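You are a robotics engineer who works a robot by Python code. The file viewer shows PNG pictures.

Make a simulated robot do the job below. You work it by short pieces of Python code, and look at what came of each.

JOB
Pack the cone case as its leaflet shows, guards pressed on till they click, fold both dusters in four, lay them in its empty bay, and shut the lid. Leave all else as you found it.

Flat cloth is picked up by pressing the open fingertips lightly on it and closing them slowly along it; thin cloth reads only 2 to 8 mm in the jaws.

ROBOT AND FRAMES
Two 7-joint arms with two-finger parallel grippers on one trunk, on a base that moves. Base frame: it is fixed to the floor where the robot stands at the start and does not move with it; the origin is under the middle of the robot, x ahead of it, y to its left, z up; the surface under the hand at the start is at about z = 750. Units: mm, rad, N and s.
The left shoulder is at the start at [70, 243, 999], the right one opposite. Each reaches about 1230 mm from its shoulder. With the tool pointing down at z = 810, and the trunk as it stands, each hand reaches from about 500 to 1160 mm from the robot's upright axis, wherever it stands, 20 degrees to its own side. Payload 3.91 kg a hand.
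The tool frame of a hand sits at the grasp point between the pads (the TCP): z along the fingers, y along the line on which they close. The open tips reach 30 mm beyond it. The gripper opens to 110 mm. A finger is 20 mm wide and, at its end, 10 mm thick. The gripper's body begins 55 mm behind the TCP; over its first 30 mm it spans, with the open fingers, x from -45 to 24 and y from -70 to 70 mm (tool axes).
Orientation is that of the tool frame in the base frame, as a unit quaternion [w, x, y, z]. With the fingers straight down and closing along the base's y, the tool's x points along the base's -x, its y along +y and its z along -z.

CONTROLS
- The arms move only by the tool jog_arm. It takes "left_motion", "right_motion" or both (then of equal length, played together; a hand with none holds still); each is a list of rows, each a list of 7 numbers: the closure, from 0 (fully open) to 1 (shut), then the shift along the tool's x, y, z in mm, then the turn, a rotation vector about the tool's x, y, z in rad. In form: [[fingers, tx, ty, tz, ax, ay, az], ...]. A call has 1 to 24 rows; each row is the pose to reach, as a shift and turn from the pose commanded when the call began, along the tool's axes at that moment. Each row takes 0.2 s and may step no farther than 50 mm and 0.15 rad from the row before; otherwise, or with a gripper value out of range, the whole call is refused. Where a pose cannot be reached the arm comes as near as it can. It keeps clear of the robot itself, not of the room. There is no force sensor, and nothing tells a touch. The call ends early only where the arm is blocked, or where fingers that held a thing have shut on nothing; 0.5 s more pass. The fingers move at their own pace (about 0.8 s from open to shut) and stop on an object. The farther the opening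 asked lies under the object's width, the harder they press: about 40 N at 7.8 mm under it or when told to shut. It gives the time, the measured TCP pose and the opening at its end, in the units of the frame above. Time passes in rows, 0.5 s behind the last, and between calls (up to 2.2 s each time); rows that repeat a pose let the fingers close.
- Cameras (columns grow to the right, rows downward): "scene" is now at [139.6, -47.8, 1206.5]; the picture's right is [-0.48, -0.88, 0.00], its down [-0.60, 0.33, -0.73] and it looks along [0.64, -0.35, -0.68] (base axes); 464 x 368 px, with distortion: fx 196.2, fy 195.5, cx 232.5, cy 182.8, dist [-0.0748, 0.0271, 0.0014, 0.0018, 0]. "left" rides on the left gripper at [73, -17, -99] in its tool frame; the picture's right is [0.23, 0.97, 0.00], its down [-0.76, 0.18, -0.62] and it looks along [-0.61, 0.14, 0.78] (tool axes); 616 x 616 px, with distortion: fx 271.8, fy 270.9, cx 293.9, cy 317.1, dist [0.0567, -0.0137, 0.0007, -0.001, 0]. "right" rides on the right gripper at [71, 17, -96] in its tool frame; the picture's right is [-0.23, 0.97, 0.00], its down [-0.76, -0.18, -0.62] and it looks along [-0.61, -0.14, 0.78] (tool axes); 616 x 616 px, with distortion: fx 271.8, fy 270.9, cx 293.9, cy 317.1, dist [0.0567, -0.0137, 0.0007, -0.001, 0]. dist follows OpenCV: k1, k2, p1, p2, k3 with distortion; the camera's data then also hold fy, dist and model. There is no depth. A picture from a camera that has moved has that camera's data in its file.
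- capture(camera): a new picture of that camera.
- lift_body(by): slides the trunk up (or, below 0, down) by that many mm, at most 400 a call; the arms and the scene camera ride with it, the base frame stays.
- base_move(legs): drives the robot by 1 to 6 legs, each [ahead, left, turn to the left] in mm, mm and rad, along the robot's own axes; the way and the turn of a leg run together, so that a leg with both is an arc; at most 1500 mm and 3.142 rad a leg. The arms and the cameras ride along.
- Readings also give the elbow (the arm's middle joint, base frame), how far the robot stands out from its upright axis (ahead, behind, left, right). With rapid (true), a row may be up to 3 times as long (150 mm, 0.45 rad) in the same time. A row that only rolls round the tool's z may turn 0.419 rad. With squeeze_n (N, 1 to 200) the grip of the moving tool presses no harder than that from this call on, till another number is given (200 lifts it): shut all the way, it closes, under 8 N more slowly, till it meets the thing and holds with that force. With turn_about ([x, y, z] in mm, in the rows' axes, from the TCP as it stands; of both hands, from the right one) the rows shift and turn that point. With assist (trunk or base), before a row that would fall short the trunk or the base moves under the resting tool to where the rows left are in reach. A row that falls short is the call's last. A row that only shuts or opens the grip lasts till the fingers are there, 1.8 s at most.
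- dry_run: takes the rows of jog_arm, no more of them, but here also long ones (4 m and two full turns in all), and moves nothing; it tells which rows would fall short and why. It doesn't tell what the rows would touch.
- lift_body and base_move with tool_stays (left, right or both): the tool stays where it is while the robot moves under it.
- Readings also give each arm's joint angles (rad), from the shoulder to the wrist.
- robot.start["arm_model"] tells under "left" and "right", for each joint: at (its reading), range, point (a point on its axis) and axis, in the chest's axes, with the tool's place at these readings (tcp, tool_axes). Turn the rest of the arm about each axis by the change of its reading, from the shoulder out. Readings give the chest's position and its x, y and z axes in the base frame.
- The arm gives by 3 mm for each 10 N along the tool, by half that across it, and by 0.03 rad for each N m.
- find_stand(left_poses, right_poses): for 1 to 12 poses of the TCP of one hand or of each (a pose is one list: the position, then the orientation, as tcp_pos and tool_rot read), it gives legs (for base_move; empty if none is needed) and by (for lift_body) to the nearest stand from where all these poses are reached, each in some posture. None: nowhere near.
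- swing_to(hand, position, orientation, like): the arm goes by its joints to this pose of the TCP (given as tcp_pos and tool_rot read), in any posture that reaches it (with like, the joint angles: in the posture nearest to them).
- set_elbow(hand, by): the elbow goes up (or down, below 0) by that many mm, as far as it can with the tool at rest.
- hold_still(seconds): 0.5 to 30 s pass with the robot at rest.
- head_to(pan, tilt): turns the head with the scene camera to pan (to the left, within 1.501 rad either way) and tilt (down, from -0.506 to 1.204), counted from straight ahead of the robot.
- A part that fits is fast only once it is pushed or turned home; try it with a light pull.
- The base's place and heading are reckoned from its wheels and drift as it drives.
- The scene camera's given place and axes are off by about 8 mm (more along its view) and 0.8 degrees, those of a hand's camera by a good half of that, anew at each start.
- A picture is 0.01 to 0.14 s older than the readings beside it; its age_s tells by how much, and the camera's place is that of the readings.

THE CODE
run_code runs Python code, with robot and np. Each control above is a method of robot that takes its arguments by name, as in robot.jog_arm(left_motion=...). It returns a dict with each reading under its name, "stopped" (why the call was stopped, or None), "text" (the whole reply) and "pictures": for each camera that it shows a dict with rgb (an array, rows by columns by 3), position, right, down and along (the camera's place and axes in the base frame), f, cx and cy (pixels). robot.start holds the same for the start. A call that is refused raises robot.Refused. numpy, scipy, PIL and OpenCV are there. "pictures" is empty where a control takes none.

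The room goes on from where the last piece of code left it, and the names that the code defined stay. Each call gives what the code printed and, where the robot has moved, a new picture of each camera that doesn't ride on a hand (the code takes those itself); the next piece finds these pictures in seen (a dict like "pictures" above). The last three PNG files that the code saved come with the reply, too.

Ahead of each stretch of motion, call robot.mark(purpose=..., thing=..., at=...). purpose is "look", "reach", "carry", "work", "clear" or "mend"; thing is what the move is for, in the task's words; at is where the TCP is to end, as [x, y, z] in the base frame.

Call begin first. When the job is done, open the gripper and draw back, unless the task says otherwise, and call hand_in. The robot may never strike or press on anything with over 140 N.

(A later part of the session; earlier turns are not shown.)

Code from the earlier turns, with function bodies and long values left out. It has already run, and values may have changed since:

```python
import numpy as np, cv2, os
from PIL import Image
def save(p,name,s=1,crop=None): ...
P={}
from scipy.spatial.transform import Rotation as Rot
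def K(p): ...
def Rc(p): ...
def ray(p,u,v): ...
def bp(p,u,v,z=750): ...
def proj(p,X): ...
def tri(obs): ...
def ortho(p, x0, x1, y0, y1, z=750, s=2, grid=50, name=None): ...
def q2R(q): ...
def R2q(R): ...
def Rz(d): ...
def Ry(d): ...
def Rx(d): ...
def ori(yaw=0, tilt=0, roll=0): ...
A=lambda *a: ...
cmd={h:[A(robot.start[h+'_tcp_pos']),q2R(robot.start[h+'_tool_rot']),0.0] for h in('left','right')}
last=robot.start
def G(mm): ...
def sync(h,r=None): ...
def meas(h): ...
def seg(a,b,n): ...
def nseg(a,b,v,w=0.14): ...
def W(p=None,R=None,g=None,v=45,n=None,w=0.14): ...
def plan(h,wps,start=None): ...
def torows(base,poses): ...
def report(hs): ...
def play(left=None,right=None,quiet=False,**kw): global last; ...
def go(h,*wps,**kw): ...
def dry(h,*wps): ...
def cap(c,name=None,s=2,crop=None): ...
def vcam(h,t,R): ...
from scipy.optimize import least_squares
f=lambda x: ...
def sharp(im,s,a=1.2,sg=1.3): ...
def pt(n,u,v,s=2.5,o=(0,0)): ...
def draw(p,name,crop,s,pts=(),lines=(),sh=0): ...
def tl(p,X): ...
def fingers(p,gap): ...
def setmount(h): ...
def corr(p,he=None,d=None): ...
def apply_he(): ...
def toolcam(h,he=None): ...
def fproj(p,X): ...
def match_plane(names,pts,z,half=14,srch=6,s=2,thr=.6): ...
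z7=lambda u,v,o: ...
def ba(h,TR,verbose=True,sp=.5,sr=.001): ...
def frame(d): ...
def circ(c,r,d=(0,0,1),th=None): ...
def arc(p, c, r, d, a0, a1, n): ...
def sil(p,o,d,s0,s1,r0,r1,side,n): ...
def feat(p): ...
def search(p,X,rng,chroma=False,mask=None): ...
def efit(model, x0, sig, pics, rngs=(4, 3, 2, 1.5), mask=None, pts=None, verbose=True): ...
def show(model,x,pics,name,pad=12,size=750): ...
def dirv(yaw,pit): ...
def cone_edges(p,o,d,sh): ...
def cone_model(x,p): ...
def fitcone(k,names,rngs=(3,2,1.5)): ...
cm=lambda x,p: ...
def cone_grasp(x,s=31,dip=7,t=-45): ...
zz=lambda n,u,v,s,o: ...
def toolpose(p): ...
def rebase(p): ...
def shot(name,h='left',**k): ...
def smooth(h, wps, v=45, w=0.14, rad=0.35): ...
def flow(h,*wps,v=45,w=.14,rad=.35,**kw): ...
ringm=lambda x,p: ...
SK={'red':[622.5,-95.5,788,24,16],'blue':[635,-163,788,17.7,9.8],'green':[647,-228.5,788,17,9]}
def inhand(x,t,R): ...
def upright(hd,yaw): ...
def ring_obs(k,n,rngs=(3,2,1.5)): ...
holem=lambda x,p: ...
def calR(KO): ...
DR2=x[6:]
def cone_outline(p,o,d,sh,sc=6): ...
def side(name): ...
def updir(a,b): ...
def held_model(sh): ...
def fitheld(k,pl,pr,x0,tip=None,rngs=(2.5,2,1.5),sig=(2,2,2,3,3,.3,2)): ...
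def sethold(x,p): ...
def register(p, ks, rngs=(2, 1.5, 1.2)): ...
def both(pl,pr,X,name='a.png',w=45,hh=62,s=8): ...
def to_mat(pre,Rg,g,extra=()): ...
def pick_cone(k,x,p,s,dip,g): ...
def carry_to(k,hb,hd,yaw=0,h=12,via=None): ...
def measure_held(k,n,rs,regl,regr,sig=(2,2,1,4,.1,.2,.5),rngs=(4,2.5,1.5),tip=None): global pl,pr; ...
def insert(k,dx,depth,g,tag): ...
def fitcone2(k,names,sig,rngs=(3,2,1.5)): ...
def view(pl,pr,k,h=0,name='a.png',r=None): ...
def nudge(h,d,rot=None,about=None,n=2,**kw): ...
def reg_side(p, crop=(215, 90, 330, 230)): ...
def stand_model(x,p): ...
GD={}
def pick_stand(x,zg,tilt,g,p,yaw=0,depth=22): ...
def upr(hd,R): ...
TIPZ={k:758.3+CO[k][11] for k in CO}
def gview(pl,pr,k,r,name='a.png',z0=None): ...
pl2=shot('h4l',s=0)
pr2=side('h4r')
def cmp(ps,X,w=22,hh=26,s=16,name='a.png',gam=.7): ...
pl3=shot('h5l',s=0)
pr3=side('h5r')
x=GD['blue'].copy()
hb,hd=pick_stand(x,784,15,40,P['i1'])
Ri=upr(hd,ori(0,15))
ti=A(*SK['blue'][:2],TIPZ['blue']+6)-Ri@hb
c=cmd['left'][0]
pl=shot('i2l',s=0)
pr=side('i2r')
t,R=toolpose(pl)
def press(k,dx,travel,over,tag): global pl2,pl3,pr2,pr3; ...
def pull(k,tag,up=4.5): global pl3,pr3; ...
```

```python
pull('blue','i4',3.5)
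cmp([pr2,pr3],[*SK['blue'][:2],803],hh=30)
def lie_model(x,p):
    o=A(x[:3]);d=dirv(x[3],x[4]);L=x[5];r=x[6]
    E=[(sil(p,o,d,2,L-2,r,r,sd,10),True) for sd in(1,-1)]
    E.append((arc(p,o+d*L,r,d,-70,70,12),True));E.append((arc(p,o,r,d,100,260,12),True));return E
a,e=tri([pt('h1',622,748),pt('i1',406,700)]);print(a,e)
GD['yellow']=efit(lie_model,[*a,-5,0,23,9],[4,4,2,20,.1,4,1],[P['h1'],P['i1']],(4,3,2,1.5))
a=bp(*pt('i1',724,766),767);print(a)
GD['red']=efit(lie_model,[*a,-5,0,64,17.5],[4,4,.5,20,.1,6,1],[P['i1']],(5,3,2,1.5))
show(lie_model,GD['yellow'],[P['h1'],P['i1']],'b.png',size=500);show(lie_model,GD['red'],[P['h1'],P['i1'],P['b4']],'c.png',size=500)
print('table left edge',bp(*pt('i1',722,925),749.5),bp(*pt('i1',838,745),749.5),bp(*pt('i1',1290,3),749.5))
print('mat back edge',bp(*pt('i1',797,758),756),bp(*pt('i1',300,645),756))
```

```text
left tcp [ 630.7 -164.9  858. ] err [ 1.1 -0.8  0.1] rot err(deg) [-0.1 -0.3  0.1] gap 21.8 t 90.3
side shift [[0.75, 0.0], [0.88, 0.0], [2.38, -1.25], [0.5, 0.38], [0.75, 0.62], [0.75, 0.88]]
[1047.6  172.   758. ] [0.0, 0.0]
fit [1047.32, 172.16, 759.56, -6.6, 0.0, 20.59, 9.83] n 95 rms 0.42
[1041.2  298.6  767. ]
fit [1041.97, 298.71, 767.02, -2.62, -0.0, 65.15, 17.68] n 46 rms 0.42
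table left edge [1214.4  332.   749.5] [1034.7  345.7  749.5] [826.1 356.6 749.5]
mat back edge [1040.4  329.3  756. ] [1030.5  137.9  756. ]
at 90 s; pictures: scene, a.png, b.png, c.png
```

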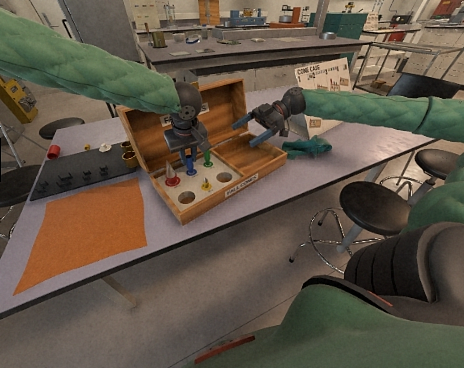

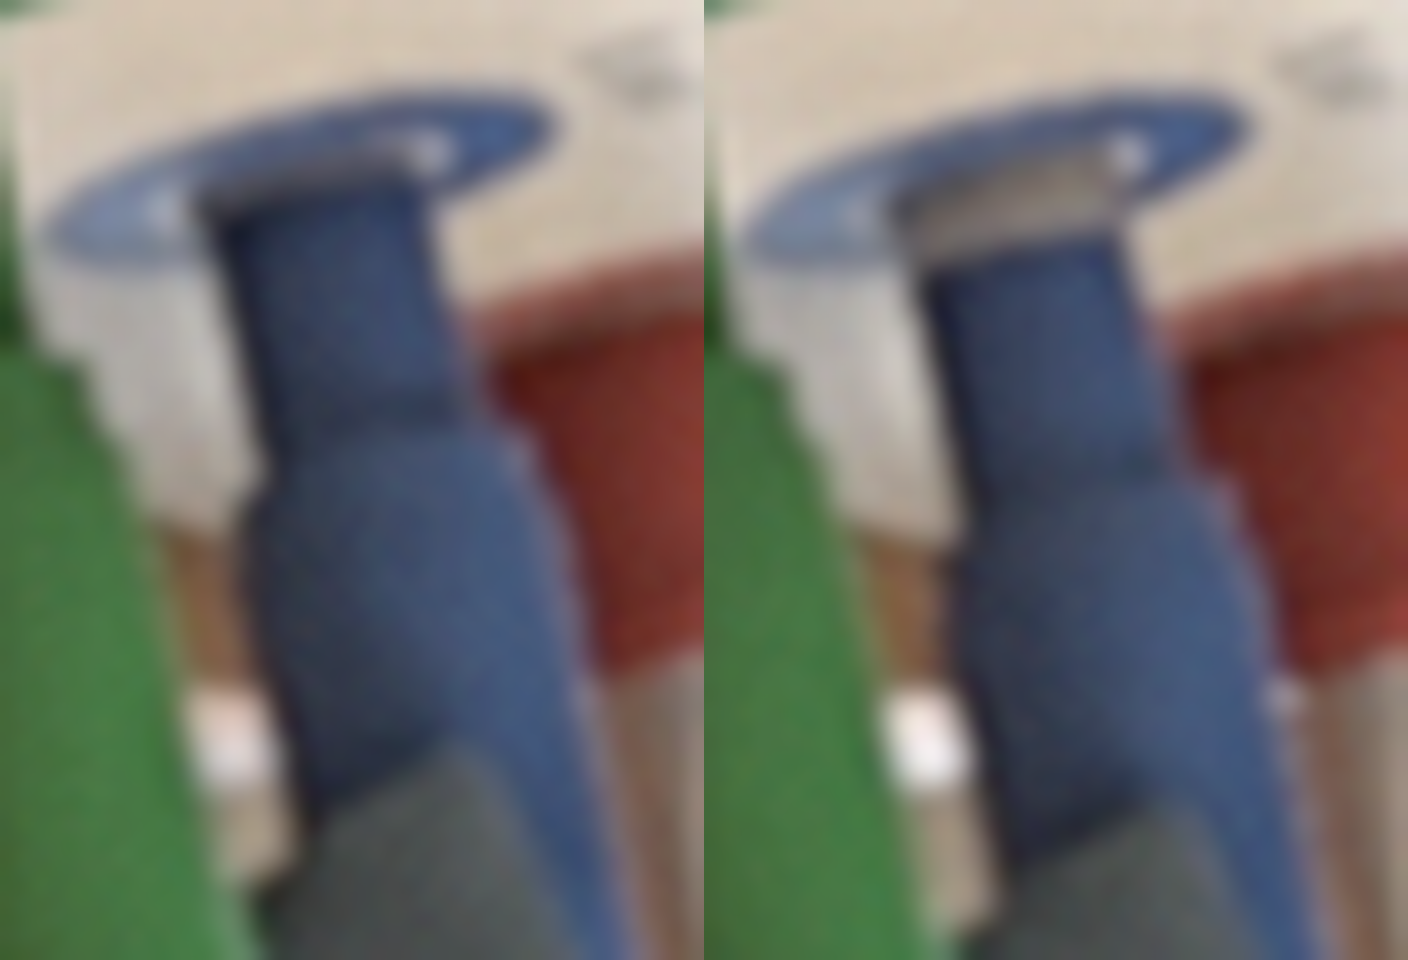

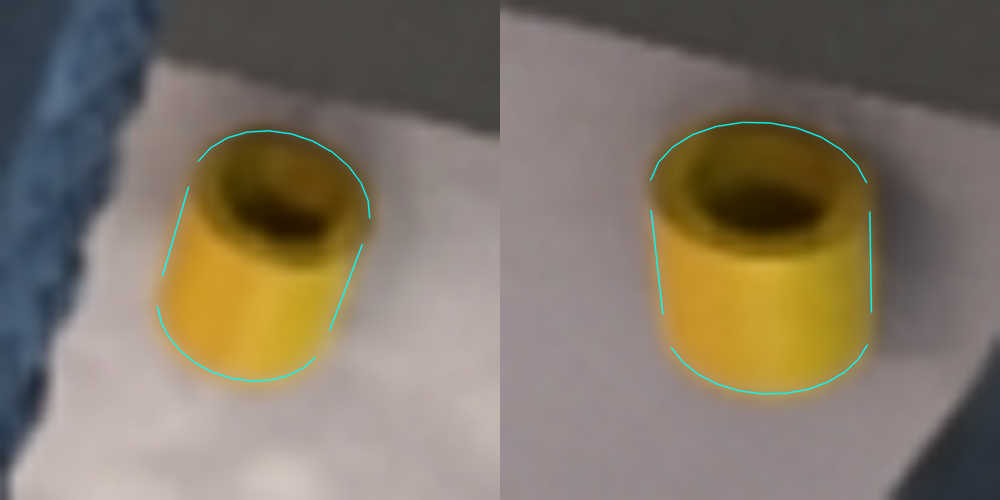

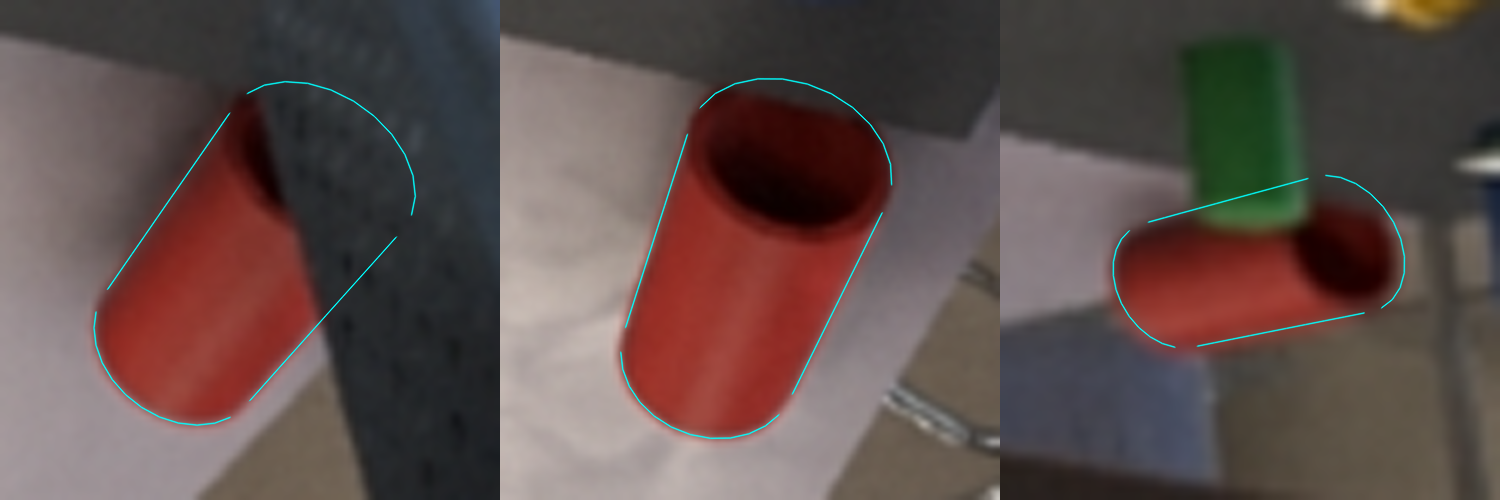

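```python
c=cmd['left'][0].copy()
robot.mark(purpose='clear',thing='blue guard',at=(c+A(-10,0,50)).tolist())
go('left',W(c+A(0,0,-4),n=2),W(g=G(42),n=2),W(c+A(-10,0,50),n=2))
def pose(p,R): return [float(v) for v in p]+R2q(R)
for t in (-35,-45):
    Rr=ori(-2.6,t);Ry_=ori(-6.6,t);Rp=ori(0,90+t)
    ps=[pose(A(1080,297,767)-Rr[:,2]*20,Rr),pose(A(1080,297,767)-Rr[:,2]*45,Rr),pose(A(1058,171,760)-Ry_[:,2]*25,Ry_),pose(A(1058,171,760)-Ry_[:,2]*50,Ry_),pose(A(623,-96,850)-Rp[:,2]*20,Rp),pose(A(548,-181,817)-Rp[:,2]*25,Rp)]
    print(robot.find_stand(left_poses=ps,right_poses=[pose(*meas('right'))])['text'])
s=cap('scene');print('foot',bp(s,134,304,20),bp(s,106,278,20),'stool',bp(s,375,205,600),bp(s,292,260,0),bp(s,340,250,0))
print(last['text'])
```

```text
left tcp [ 620.5 -165.   908. ] err [ 0.9 -0.9  0.1] rot err(deg) [-0.1 -0.1  0.1] gap 41.9 t 92.5
legs: [[225.0, 75.0, 0.0], [0.0, 0.0, -0.262]]
by: 0.0
legs: [[300.0, 75.0, 0.0], [0.0, 0.0, -0.262]]
by: 100.0
foot [659.  280.6  20. ] [882.5 409.   20. ] stool [ 305.1 -813.1  600. ] [ 450.7 -652.7    0. ] [ 343.8 -981.2    0. ]
time: 92.5
left_tcp_pos: [620.5, -165.0, 908.0]
left_tool_rot: [0.132, -0.001, 0.991, -0.002]
left_finger_gap: 41.9
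left_joint angles: [2.175, 0.168, -1.969, 1.957, 1.765, -1.138, 1.684]
left_elbow: [522.0, 299.0, 1293.0]
right_tcp_pos: [606.0, -366.8, 898.7]
right_tool_rot: [0.407, -0.572, 0.593, 0.394]
right_finger_gap: 110.0
right_joint angles: [1.873, 1.48, -1.941, 2.056, 2.735, -0.979, -1.41]
right_elbow: [154.0, -778.0, 1011.0]
left joints allow a turn about the tool's z of: [4.712, -1.745]
trunk travel left (down, up): [-444.0, 496.0]
robot x, y, heading: [-0.6, 0.8, -0.002]
stands out: [680.0, 270.0, 380.0, 870.0]
chest position: [7.5, -4.6, 998.6]
chest axes: [[1.0, 0.0002, -0.0075], [-0.0002, 1.0, 0.0046], [0.0075, -0.0046, 1.0]]
head pan, tilt: [-0.501, 0.744]
at 93 s; pictures: scene
```

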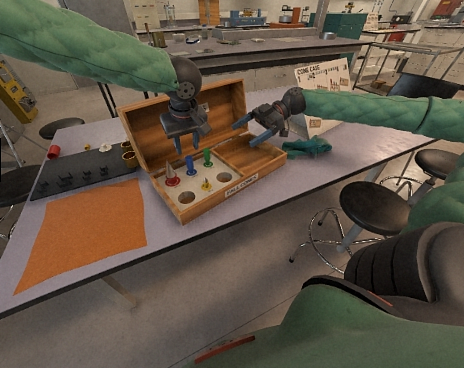

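```python
AM=robot.start['arm_model']
def fk(h,q):
    m=AM[h];R=np.eye(3);t=np.zeros(3);pts=[]
    for a,p,ax,qq in zip(m['at'],m['point'],m['axis'],q):
        p=A(p);pts.append(R@p+t);Q=Rot.from_rotvec(A(ax)/np.linalg.norm(ax)*(qq-a)).as_matrix()
        t=t+R@(p-Q@p);R=R@Q
    return R@A(m['tcp'])+t,R@np.array(m['tool_axes']).T,pts
CH0=A(8,-4,998.6);CHR=np.array([[1.0,0.0002,-0.008],[-0.0001,1.0,0.004],[0.008,-0.004,1.0]]).T
def ik(h,p,R,base=(0,0,0,0),q0=None,margin=.08,full=False):
    B=Rz(base[2])@CHR;o=A(base[0],base[1],base[3])+Rz(base[2])@CH0
    pc=B.T@(A(p)-o);Rt=B.T@R;rg=np.array(AM[h]['range']);lo=rg[:,0]+margin;hi=rg[:,1]-margin;lo[3]=.35
    q0=np.clip(AM[h]['at'] if q0 is None else q0,lo+1e-3,hi-1e-3)
    def f(q):
        t,Q,_=fk(h,q);return np.r_[t-pc,300*Rot.from_matrix(Q@Rt.T).as_rotvec(),.3*(q-q0)]
    s=least_squares(f,q0,bounds=(lo,hi),max_nfev=60);e=np.linalg.norm(s.fun[:6])
    return (e,s.x,[o+B@x for x in fk(h,s.x)[2]]) if full else e
t,Q,_=fk('left',last['left_joint angles']);print(CH0+CHR@t)
for t in(-20,-28,-35):
  Rr=ori(-2.6,t);Ry_=ori(-6.6,t);Rp=ori(0,90+t)
  PS=[(A(1080,297,767)-Rr[:,2]*45,Rr),(A(1058,171,760)-Ry_[:,2]*50,Ry_),(A(623,-96,850)-Rp[:,2]*20,Rp),(A(548,-181,817)-Rp[:,2]*25,Rp)]
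  for base in [(120,0,0,0),(120,0,0,80),(180,0,0,80),(100,0,-25,0),(100,50,-25,80),(150,75,-25,60),(100,150,-30,60),(180,120,-20,60)]:
    print(t,base,[round(ik('left',p,R,base),1) for p,R in PS],round(ik('right',*meas('right'),base,last['right_joint angles']),1))
```

```text
[ 613.7 -161.   914.4]
-20 (120, 0, 0, 0) [np.float64(0.0), np.float64(0.0), np.float64(11.3), np.float64(0.0)] 0.0
-20 (120, 0, 0, 80) [np.float64(0.0), np.float64(0.0), np.float64(0.0), np.float64(20.5)] 0.0
-20 (180, 0, 0, 80) [np.float64(0.0), np.float64(0.0), np.float64(17.4), np.float64(54.8)] 0.0
-20 (100, 0, -25, 0) [np.float64(0.0), np.float64(0.0), np.float64(83.0), np.float64(32.6)] 0.0
-20 (100, 50, -25, 80) [np.float64(0.0), np.float64(0.0), np.float64(24.5), np.float64(16.1)] 0.0
-20 (150, 75, -25, 60) [np.float64(0.0), np.float64(0.0), np.float64(26.8), np.float64(23.7)] 0.0
-20 (100, 150, -30, 60) [np.float64(0.0), np.float64(0.0), np.float64(0.0), np.float64(0.0)] 0.0
-20 (180, 120, -20, 60) [np.float64(0.0), np.float64(0.0), np.float64(0.0), np.float64(26.0)] 0.0
-28 (120, 0, 0, 0) [np.float64(0.0), np.float64(0.0), np.float64(8.8), np.float64(0.0)] 0.0
-28 (120, 0, 0, 80) [np.float64(0.0), np.float64(0.0), np.float64(0.0), np.float64(0.0)] 0.0
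-28 (180, 0, 0, 80) [np.float64(0.0), np.float64(0.0), np.float64(21.1), np.float64(24.5)] 0.0
-28 (100, 0, -25, 0) [np.float64(0.0), np.float64(0.0), np.float64(82.3), np.float64(35.2)] 0.0
-28 (100, 50, -25, 80) [np.float64(0.0), np.float64(0.0), np.float64(28.7), np.float64(0.0)] 0.0
-28 (150, 75, -25, 60) [np.float64(0.0), np.float64(0.0), np.float64(30.5), np.float64(3.3)] 0.0
-28 (100, 150, -30, 60) [np.float64(0.0), np.float64(0.0), np.float64(0.0), np.float64(0.0)] 0.0
-28 (180, 120, -20, 60) [np.float64(0.0), np.float64(0.0), np.float64(0.0), np.float64(0.0)] 0.0
-35 (120, 0, 0, 0) [np.float64(2.3), np.float64(0.0), np.float64(3.5), np.float64(0.0)] 0.0
-35 (120, 0, 0, 80) [np.float64(0.0), np.float64(0.0), np.float64(0.0), np.float64(0.0)] 0.0
-35 (180, 0, 0, 80) [np.float64(0.0), np.float64(0.0), np.float64(21.1), np.float64(0.0)] 0.0
-35 (100, 0, -25, 0) [np.float64(0.0), np.float64(0.0), np.float64(78.1), np.float64(35.7)] 0.0
-35 (100, 50, -25, 80) [np.float64(0.0), np.float64(0.0), np.float64(29.2), np.float64(0.0)] 0.0
-35 (150, 75, -25, 60) [np.float64(0.0), np.float64(0.0), np.float64(31.5), np.float64(0.0)] 0.0
-35 (100, 150, -30, 60) [np.float64(0.0), np.float64(0.0), np.float64(0.0), np.float64(0.0)] 0.0
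-35 (180, 120, -20, 60) [np.float64(0.0), np.float64(0.0), np.float64(0.0), np.float64(0.0)] 0.0
at 93 s; pictures: none, as the robot has not moved
```

```python
robot.mark(purpose='reach',thing='red guard',at=[1090,297,790])
flow('left',W([590,-20,935],g=G(70)),W([700,150,930],ori(0,8)),W([900,270,900],ori(-2,0)))
pj=shot('j0',s=0)
th=np.radians(-28);way=Rz(14)@A(110,150,0)/(np.sin(th/2)/(th/2))
last=robot.base_move(legs=[[float(way[0]),float(way[1]),float(th)]],tool_stays='both');print(last['text'])
sync('left');sync('right')
p=shot('j1',s=2);pr=shot('j1r','right',s=2)
```

```text
left tcp [899.8 270.6 900.9] err [-0.2  0.6  0.9] rot err(deg) [ 0.  -0.   0.2] gap 70.8 t 95.8
time: 100.5
left_tcp_pos: [901.0, 260.3, 900.9]
left_tool_rot: [0.003, 0.024, 1.0, -0.001]
left_finger_gap: 70.8
left_joint angles: [2.344, 1.29, -2.267, 2.025, 1.763, -1.525, 1.119]
left_elbow: [662.0, 709.0, 1107.0]
right_tcp_pos: [596.8, -371.8, 899.4]
right_tool_rot: [0.411, -0.566, 0.599, 0.389]
right_finger_gap: 110.0
right_joint angles: [1.761, 1.054, -1.866, 1.827, 2.857, -1.23, -1.607]
right_elbow: [92.0, -632.0, 1045.0]
trunk travel left (down, up): [-445.0, 495.0]
robot x, y, heading: [113.5, 150.3, -0.506]
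stands out: [820.0, 270.0, 850.0, 790.0]
chest position: [116.8, 149.5, 998.8]
chest axes: [[0.8748, -0.4845, -0.0077], [0.4845, 0.8748, -0.0006], [0.0071, -0.0032, 1.0]]
head pan, tilt: [-0.501, 0.744]
at 101 s; pictures: scene, j1.png, j1r.png
```

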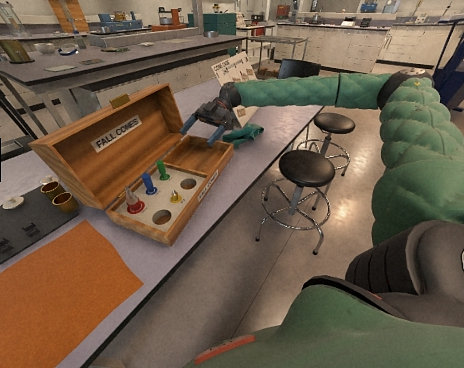

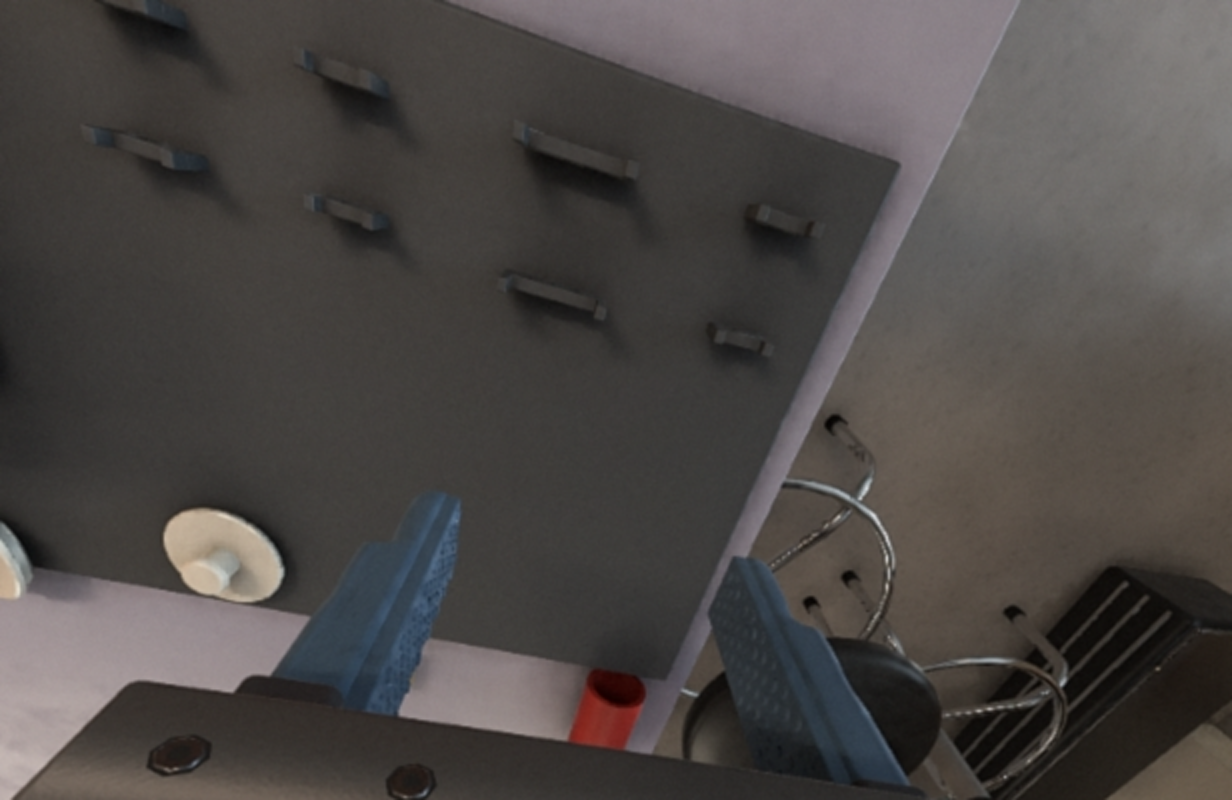

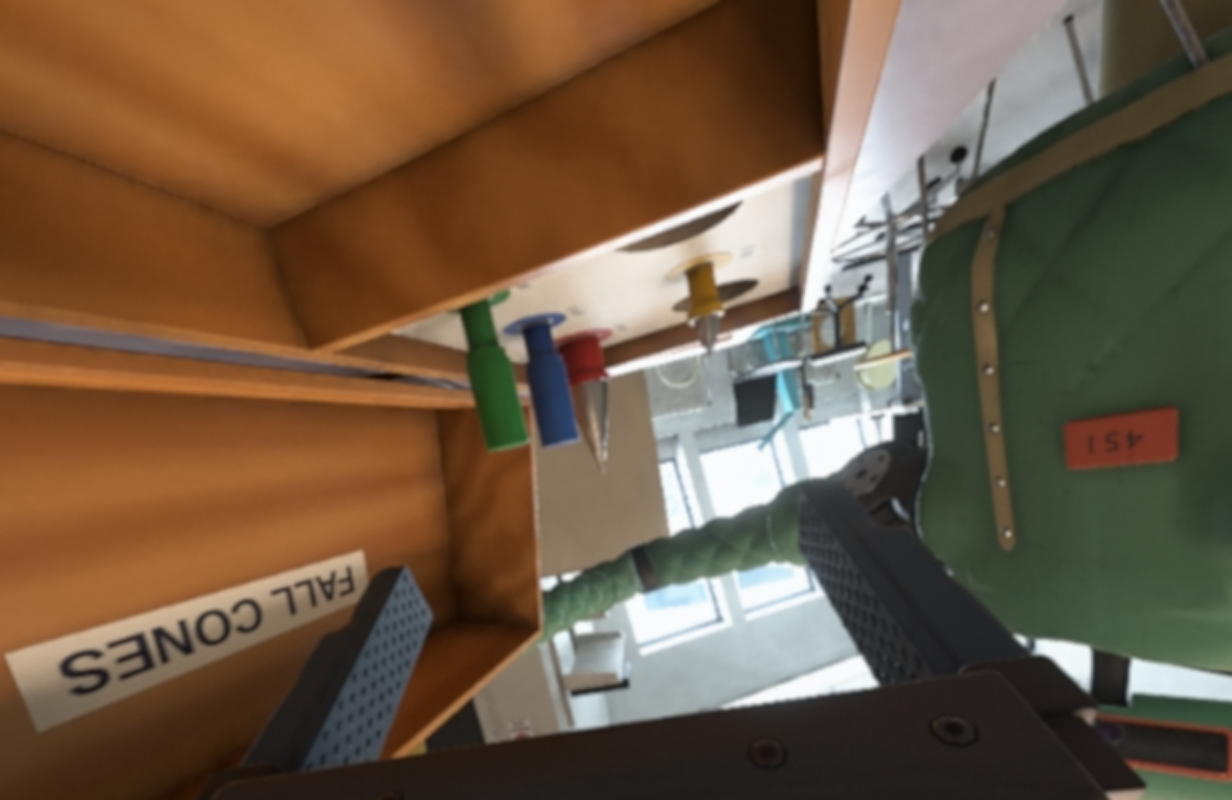

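```python
def track(p0,p1,uvs,h=10,s=14,thr=.85):
    g=lambda q:cv2.GaussianBlur(q['rgb'].astype('f4').mean(2),(0,0),.7);g0,g1=g(p0),g(p1);out=[]
    for u,v in uvs:
        u,v=int(round(u)),int(round(v))
        if min(u,v)<h+s or max(u,v)>615-h-s: out.append(None);continue
        a=cv2.resize(g0[v-h:v+h,u-h:u+h],None,fx=6,fy=6,interpolation=cv2.INTER_CUBIC);b=cv2.resize(g1[v-h-s:v+h+s,u-h-s:u+h+s],None,fx=6,fy=6,interpolation=cv2.INTER_CUBIC)
        m=cv2.matchTemplate(b,a,cv2.TM_CCOEFF_NORMED);i,j=np.unravel_index(m.argmax(),m.shape)
        out.append(((u,v),(u+j/6-s,v+i/6-s)) if m[i,j]>thr else None)
    return out
Lpts=[(449,81,756),(336,339,756),(104,288,785),(316,85,783),(300,157,783),(408,115,776),(191,44,776),(156,101,776),(47,67,777),(307,343,767)]
m=track(P['j0'],P['j1'],[a[:2] for a in Lpts]);print(m)
OB=[(P['j1'],bp(P['j0'],*k[0],a[2]),k[1]) for a,k in zip(Lpts,m) if k]
Rpts=[(136,106,758),(158,168,797),(430,72,797),(408,154,797),(100,185,797)]
m=track(P['r2'],P['j1r'],[a[:2] for a in Rpts],s=30,thr=.8);print(m)
for n in['j1r']: P[n].update(corr(P[n],None,DR2))
draw(P['j1r'],'a.png',(200,100,420,260),6,lines=[circ(SK[k][:3],SK[k][3]) for k in SK],pts=[A(*SK[k][:2],TIPZ[k]) for k in('red','yellow')]);
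for p,X,uv in OB: print(X,fproj(p,X)[0]-uv)
```

```text
[((449, 81), (np.float64(463.0), np.float64(83.83333333333333))), None, None, None, ((300, 157), (np.float64(314.0), np.float64(158.16666666666666))), ((408, 115), (np.float64(421.8333333333333), np.float64(119.0))), ((191, 44), (np.float64(205.0), np.float64(44.166666666666664))), None, None, ((307, 343), (np.float64(319.5), np.float64(342.5)))]
[((136, 106), (np.float64(134.16666666666666), np.float64(113.33333333333334))), ((158, 168), (np.float64(156.0), np.float64(171.83333333333334))), ((430, 72), (np.float64(410.5), np.float64(80.33333333333334))), ((408, 154), (np.float64(403.5), np.float64(155.16666666666666))), ((100, 185), (np.float64(70.0), np.float64(185.83333333333334)))]
[799.1 353.  756. ] [ 2.3 -7.5]
[855.5 264.6 783. ] [ 0.7 -1.7]
[820.9 328.3 776. ] [ 2.3 -7.2]
[815.8 193.2 776. ] [2.2 1.8]
[1038.3  312.5  767. ] [-1.3 -0.3]
at 101 s; pictures: a.png
```

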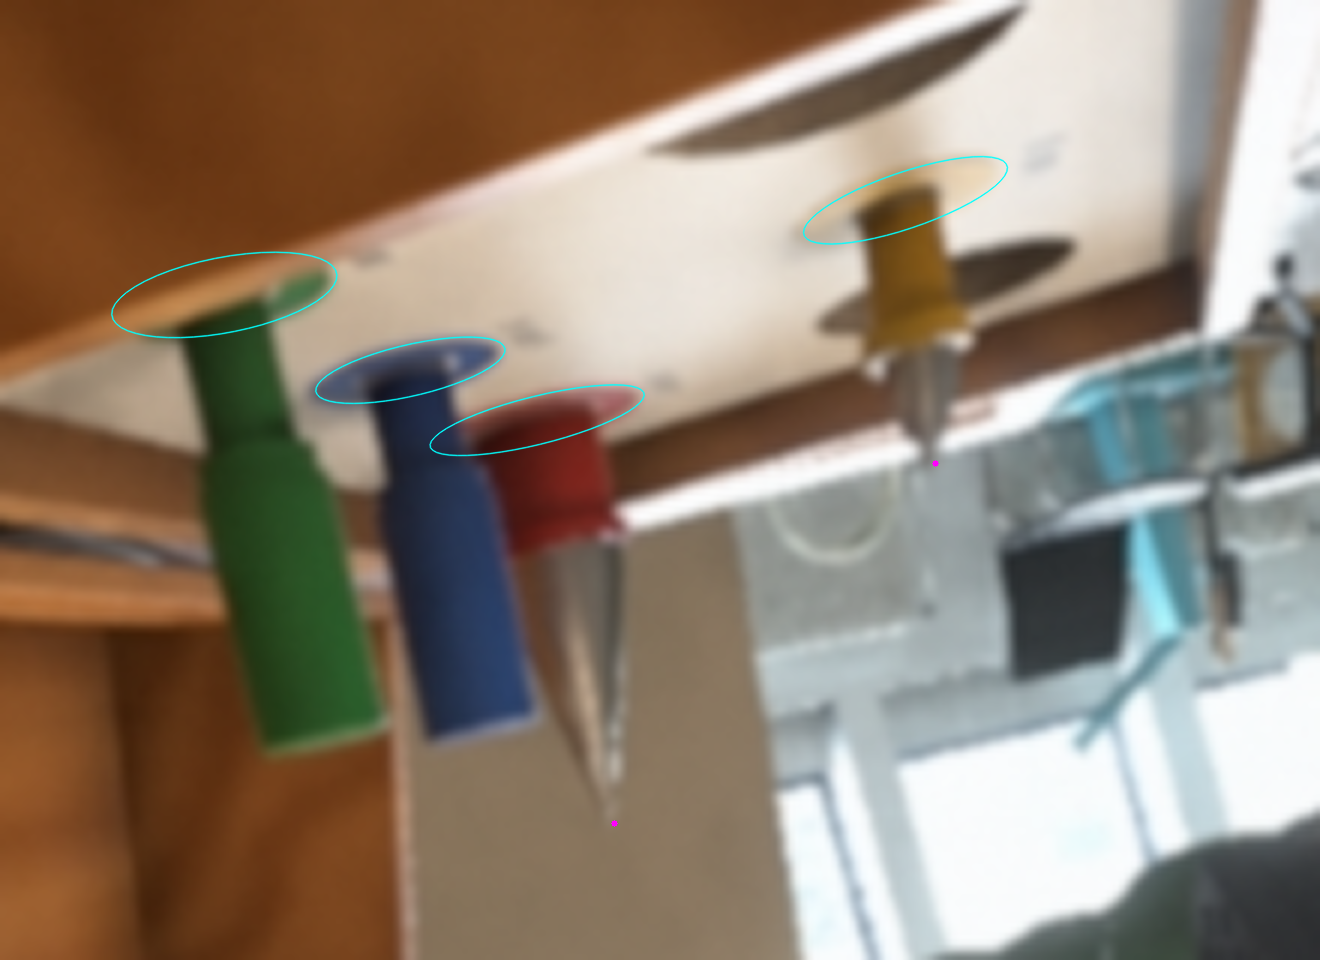

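```python
register(P['j1r'],['blue'])
SREF=P['j1r']
def reg_side(p):
    ref=SREF
    m=[k for k in track(ref,p,[(134,113),(156,172),(403,154),(180,283),(100,310),(40,335)],14,5,.93) if k]
    p['position']=ref['position'];p['right'],p['down'],p['along']=ref['right'],ref['down'],ref['along']
    d0=np.array([ray(ref,*a) for a,b in m]);d1=np.array([ray(p,*b) for a,b in m]);Q=Rot.align_vectors(d0,d1)[0].as_matrix()
    p['right'],p['down'],p['along']=(Q@Rc(ref)).T;print('side shift',[np.round(A(b)-a,2).tolist() for a,b in m])
rebase(P['j1'])
tg,Rg,gp=cone_grasp(GD['red'],42,10,-35);pre=tg-Rg[:,2]*35+A(0,0,15);print(tg,pre)
Rp=ori(-10,55)
dry('left',W(pre,Rg),W(tg),W(tg+A(-20,0,80)),W([720,150,930],ori(-5,10)),W([580,0,940],ori(-10,45)),W([604,-93,935],Rp),W([604,-93,865],Rp))
```

```text
reg j1r [0.34, 1.14]
[1092.9  296.4  787.3] [1113.   295.5  831. ]
left hand would fall short: row 18, 19, 20, 21, 22 (row 18: joint 4 at its end (1 is at the shoulder); short by 45.0 mm and 0.14 rad; another posture of the arm reaches the last pose; with assist the robot looks for a place from which the rows are in reach)
at 101 s; pictures: scene
```

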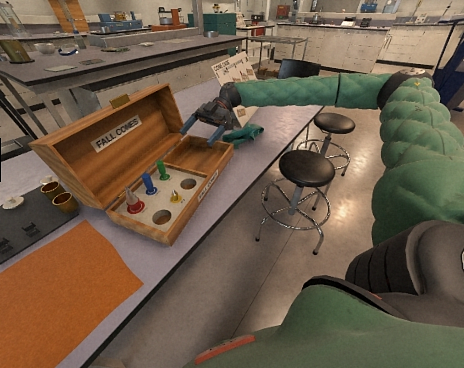

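```python
Rp=ori(12,55)
dry('left',W(pre,Rg),W(tg),W(tg+A(-20,0,80)),W([740,140,930],ori(0,-12)),W([615,10,950],ori(5,5)),W([600,-95,955],ori(12,35)),W([604,-100,930],Rp),W([604,-100,865],Rp))
Rp2=ori(10,55)
dry('left',W(pre,Rg),W([740,140,930],ori(0,-12)),W([615,10,950],ori(5,5)),W([560,-130,930],ori(10,25)),W([528,-184,880],Rp2),W([528,-184,825],Rp2))
```

```text
every row is in reach
every row is in reach
at 101 s; pictures: scene
```

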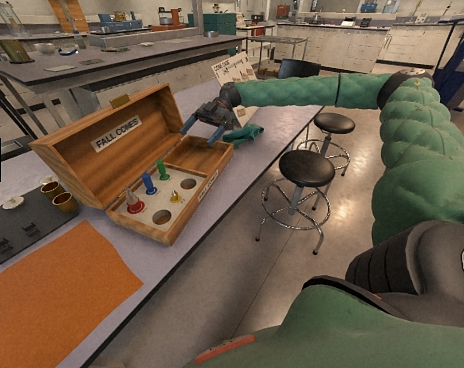

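```python
flow('left',W(pre+A(-40,-5,35),ori(-2.6,-28),G(62)),W(pre,Rg))
p=shot('j2',s=2.5)
def lie_top(x,p):
    o=A(x[:3]);d=dirv(x[3],x[4]);L=x[5];r=x[6]
    E=[(sil(p,o,d,2,L-2,r,r,sd,10),True) for sd in(1,-1)]
    h=(p['position']-o)@d
    E.append((arc(p,o+d*L,r,d,*((-60,60) if h<L else (120,240)),12),True));E.append((arc(p,o,r,d,*((-60,60) if h>0 else (120,240)),12),True));return E
x=efit(lie_top,GD['red'],[3,3,.3,3,.1,1,.5],[p],(5,3,2,1.5));show(lie_top,x,[p],'a.png')
```

```text
left tcp [1112.   295.7  832.5] err [-1.   0.2  1.5] rot err(deg) [ 0.  -0.2  0.1] gap 61.8 t 102.3
fit [1040.75, 300.86, 767.0, -2.77, -0.01, 64.15, 17.84] n 51 rms 0.40
at 102 s; pictures: scene, j2.png, a.png
```

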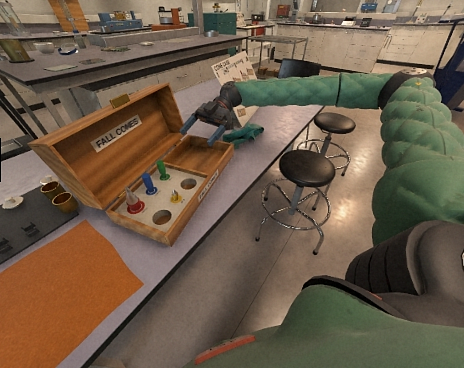

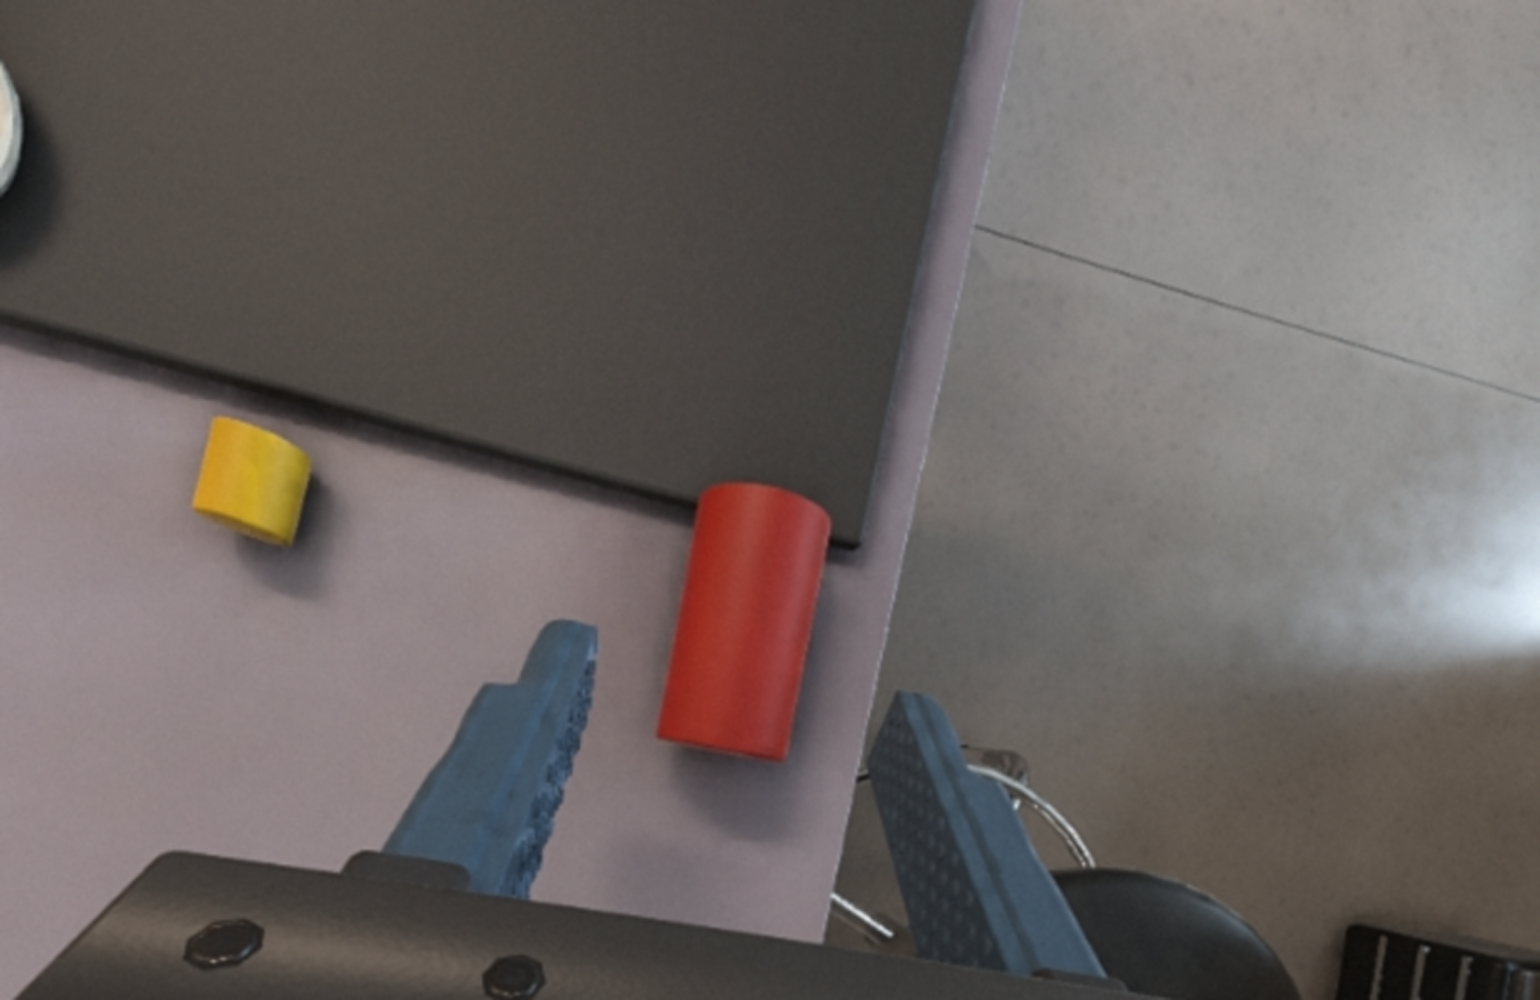

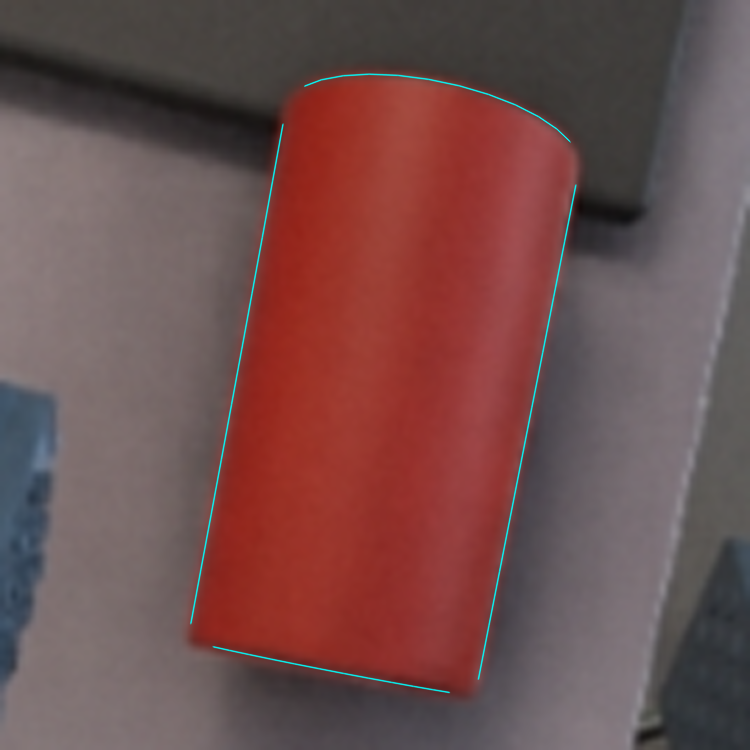

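```python
GD['red']=x;rebase(P['j2'])
tg,Rg,gp=cone_grasp(x,42,10,-35)
go('left',W(tg,Rg,G(52),n=4),W(n=1),W(g=1.0,n=1),W(n=1))
t,R=meas('left');hb,hd=inhand(x,t,R);hb[1]=0;print(hb,hd)
Ri=upr(hd,ori(12,55));ti=A(*SK['red'][:2],TIPZ['red']+6)-Ri@hb;print(ti)
robot.mark(purpose='carry',thing='red guard',at=ti.tolist())
flow('left',W(tg+A(0,0,40)),W(tg+A(-60,-10,100)),W([740,140,935],ori(0,-12)),W([615,10,960],ori(5,5)),W([592,-95,965],ori(12,35)),W(ti+A(-3,0,18),Ri),W(ti,Ri))
pl=shot('j3l',s=0);pr=side('j3r');register(pl,['red'],(4,3,2,1.5));reg_side(pr)
t,R=toolpose(pl);print(t+R@hb,SK['red']);gview(pl,pr,'red',17.6)
```

```text
left tcp [1092.1  295.7  786.7] err [ 0.4 -2.7 -0.6] rot err(deg) [-0.1  0.3 -0.2] gap 34.6 t 105.4
[30.7  0.  45.8] [-0.8  0.  -0.6]
[ 604.1 -100.7  928. ]
left tcp [ 604.7 -102.7  927.6] err [ 0.6 -2.  -0.4] rot err(deg) [-0.   0.4 -0.2] gap 34.6 t 110.8
reg j3l [2.82, -2.19]
side shift [[0.83, 1.33], [0.33, 0.83], [-0.5, 0.0], [0.17, -0.17], [0.83, -0.17], [1.5, -0.33]]
[624.1 -98.3 875.6] [623.4 -96.5 784.3  24.1  16.4]
at 111 s; pictures: scene, a.png
```

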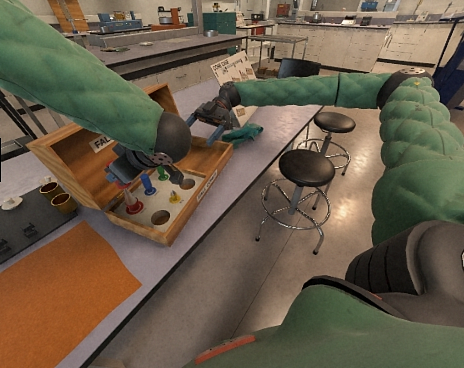

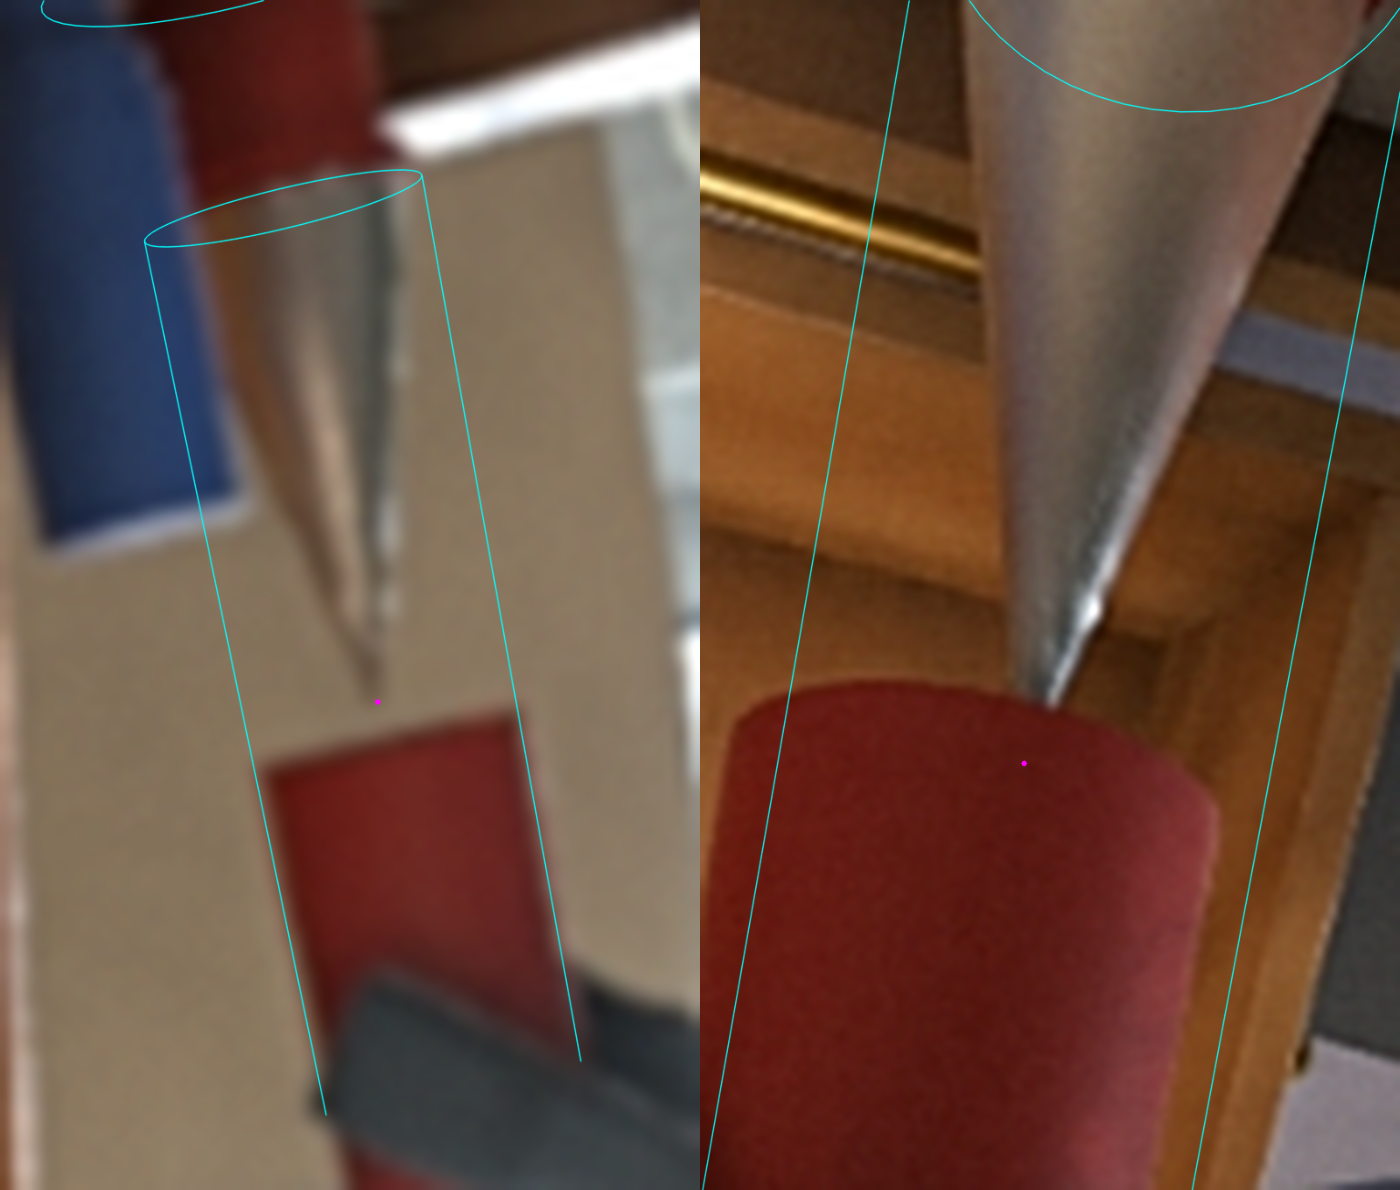

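```python
c=cmd['left'][0].copy();zr0=meas('left')[0][2]
robot.mark(purpose='work',thing='red guard',at=(c+A(1,3.7,-65)).tolist())
go('left',W(c+A(1,3.7,-8),n=2),W(c+A(1,3.7,-42),v=15))
pl=shot('j4l',s=0);pr=side('j4r');register(pl,['red'],(4,3,2,1.5));reg_side(pr)
t,R=toolpose(pl);print(t+R@hb,SK['red']);gview(pl,pr,'red',17.6)
```

```text
left tcp [604.6 -98.4 886.3] err [-0.5 -1.4  0.3] rot err(deg) [-0.   0.4 -0.2] gap 34.6 t 112.4
reg j4l [3.09, -3.0]
side shift [[0.67, 1.0], [0.33, 0.67], [-0.5, 0.0], [0.17, -0.17], [0.5, -0.17], [1.0, -0.33]]
[623.9 -94.  834.3] [623.4 -96.5 784.3  24.1  16.4]
at 112 s; pictures: scene, a.png
```

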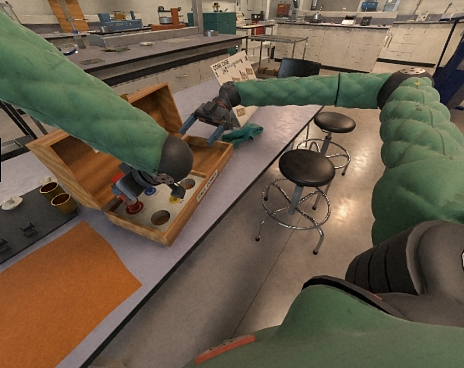

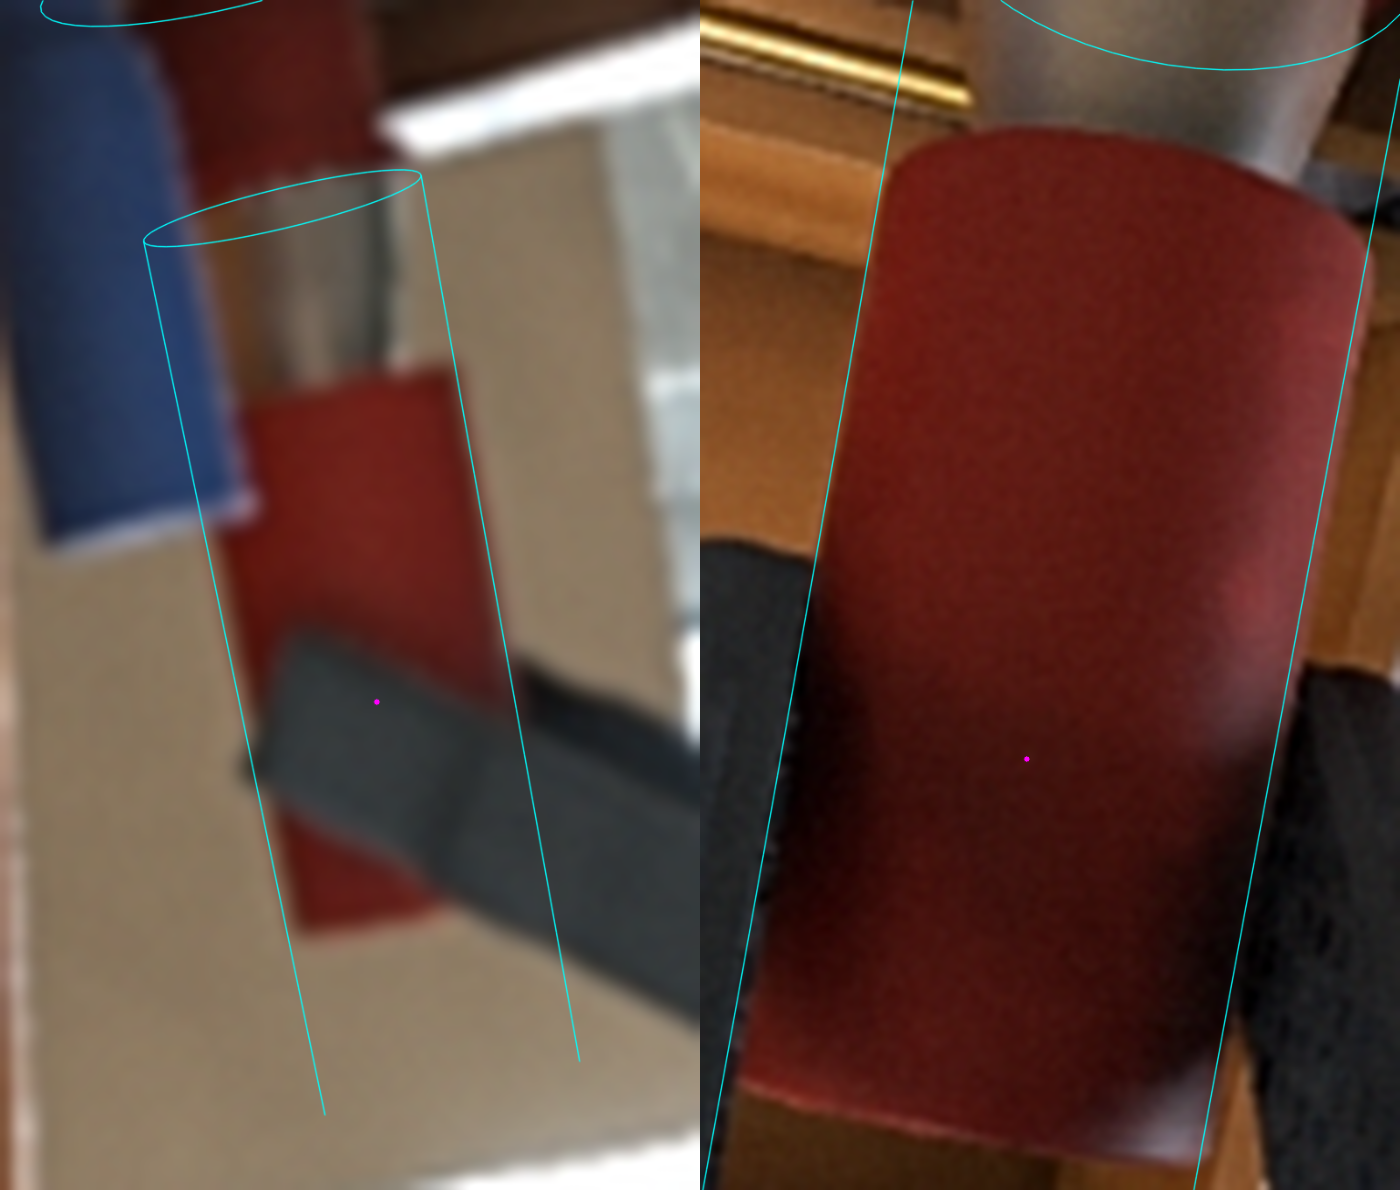

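```python
def press2(k,dx,travel,over,tag,yaw,lean=.3):
    global pr2,pl2,OV
    c=cmd['left'][0].copy();z0=meas('left')[0][2];OV=Rz(yaw)@A(lean*over,0,-over)
    go('left',W(c+A(*dx,-min(6,travel/3)),n=1),W(c+A(*dx,-travel),v=5),W(c+A(*dx,-travel)+OV,v=3))
    print('went',z0-meas('left')[0][2],'of',travel)
    pl2=shot(tag+'pl',s=0);pr2=side(tag+'pr');reg_side(pr2)
press2('red',(1.1,-.2),24.1,6.5,'j5',12)
a=draw(pl2,None,(240,150,380,370),5,sh=.6);cmp([pr2],[*SK['red'][:2],815],w=26,hh=34);b=np.array(Image.open('a.png'))
Image.fromarray(np.hstack([cv2.resize(b,(840,1100)),a])).save('a.png')
```

```text
left tcp [605.2 -99.2 863.6] err [-3.  -2.4  8.2] rot err(deg) [ 0.1 -0.3 -0.1] gap 34.8 t 114.1
went 22.699999999999932 of 24.1
side shift [[-0.33, 0.67], [-0.67, 0.33], [-0.83, 0.17], [-0.33, -0.33], [-0.33, -0.33], [0.0, -0.5]]
at 114 s; pictures: scene, a.png
```

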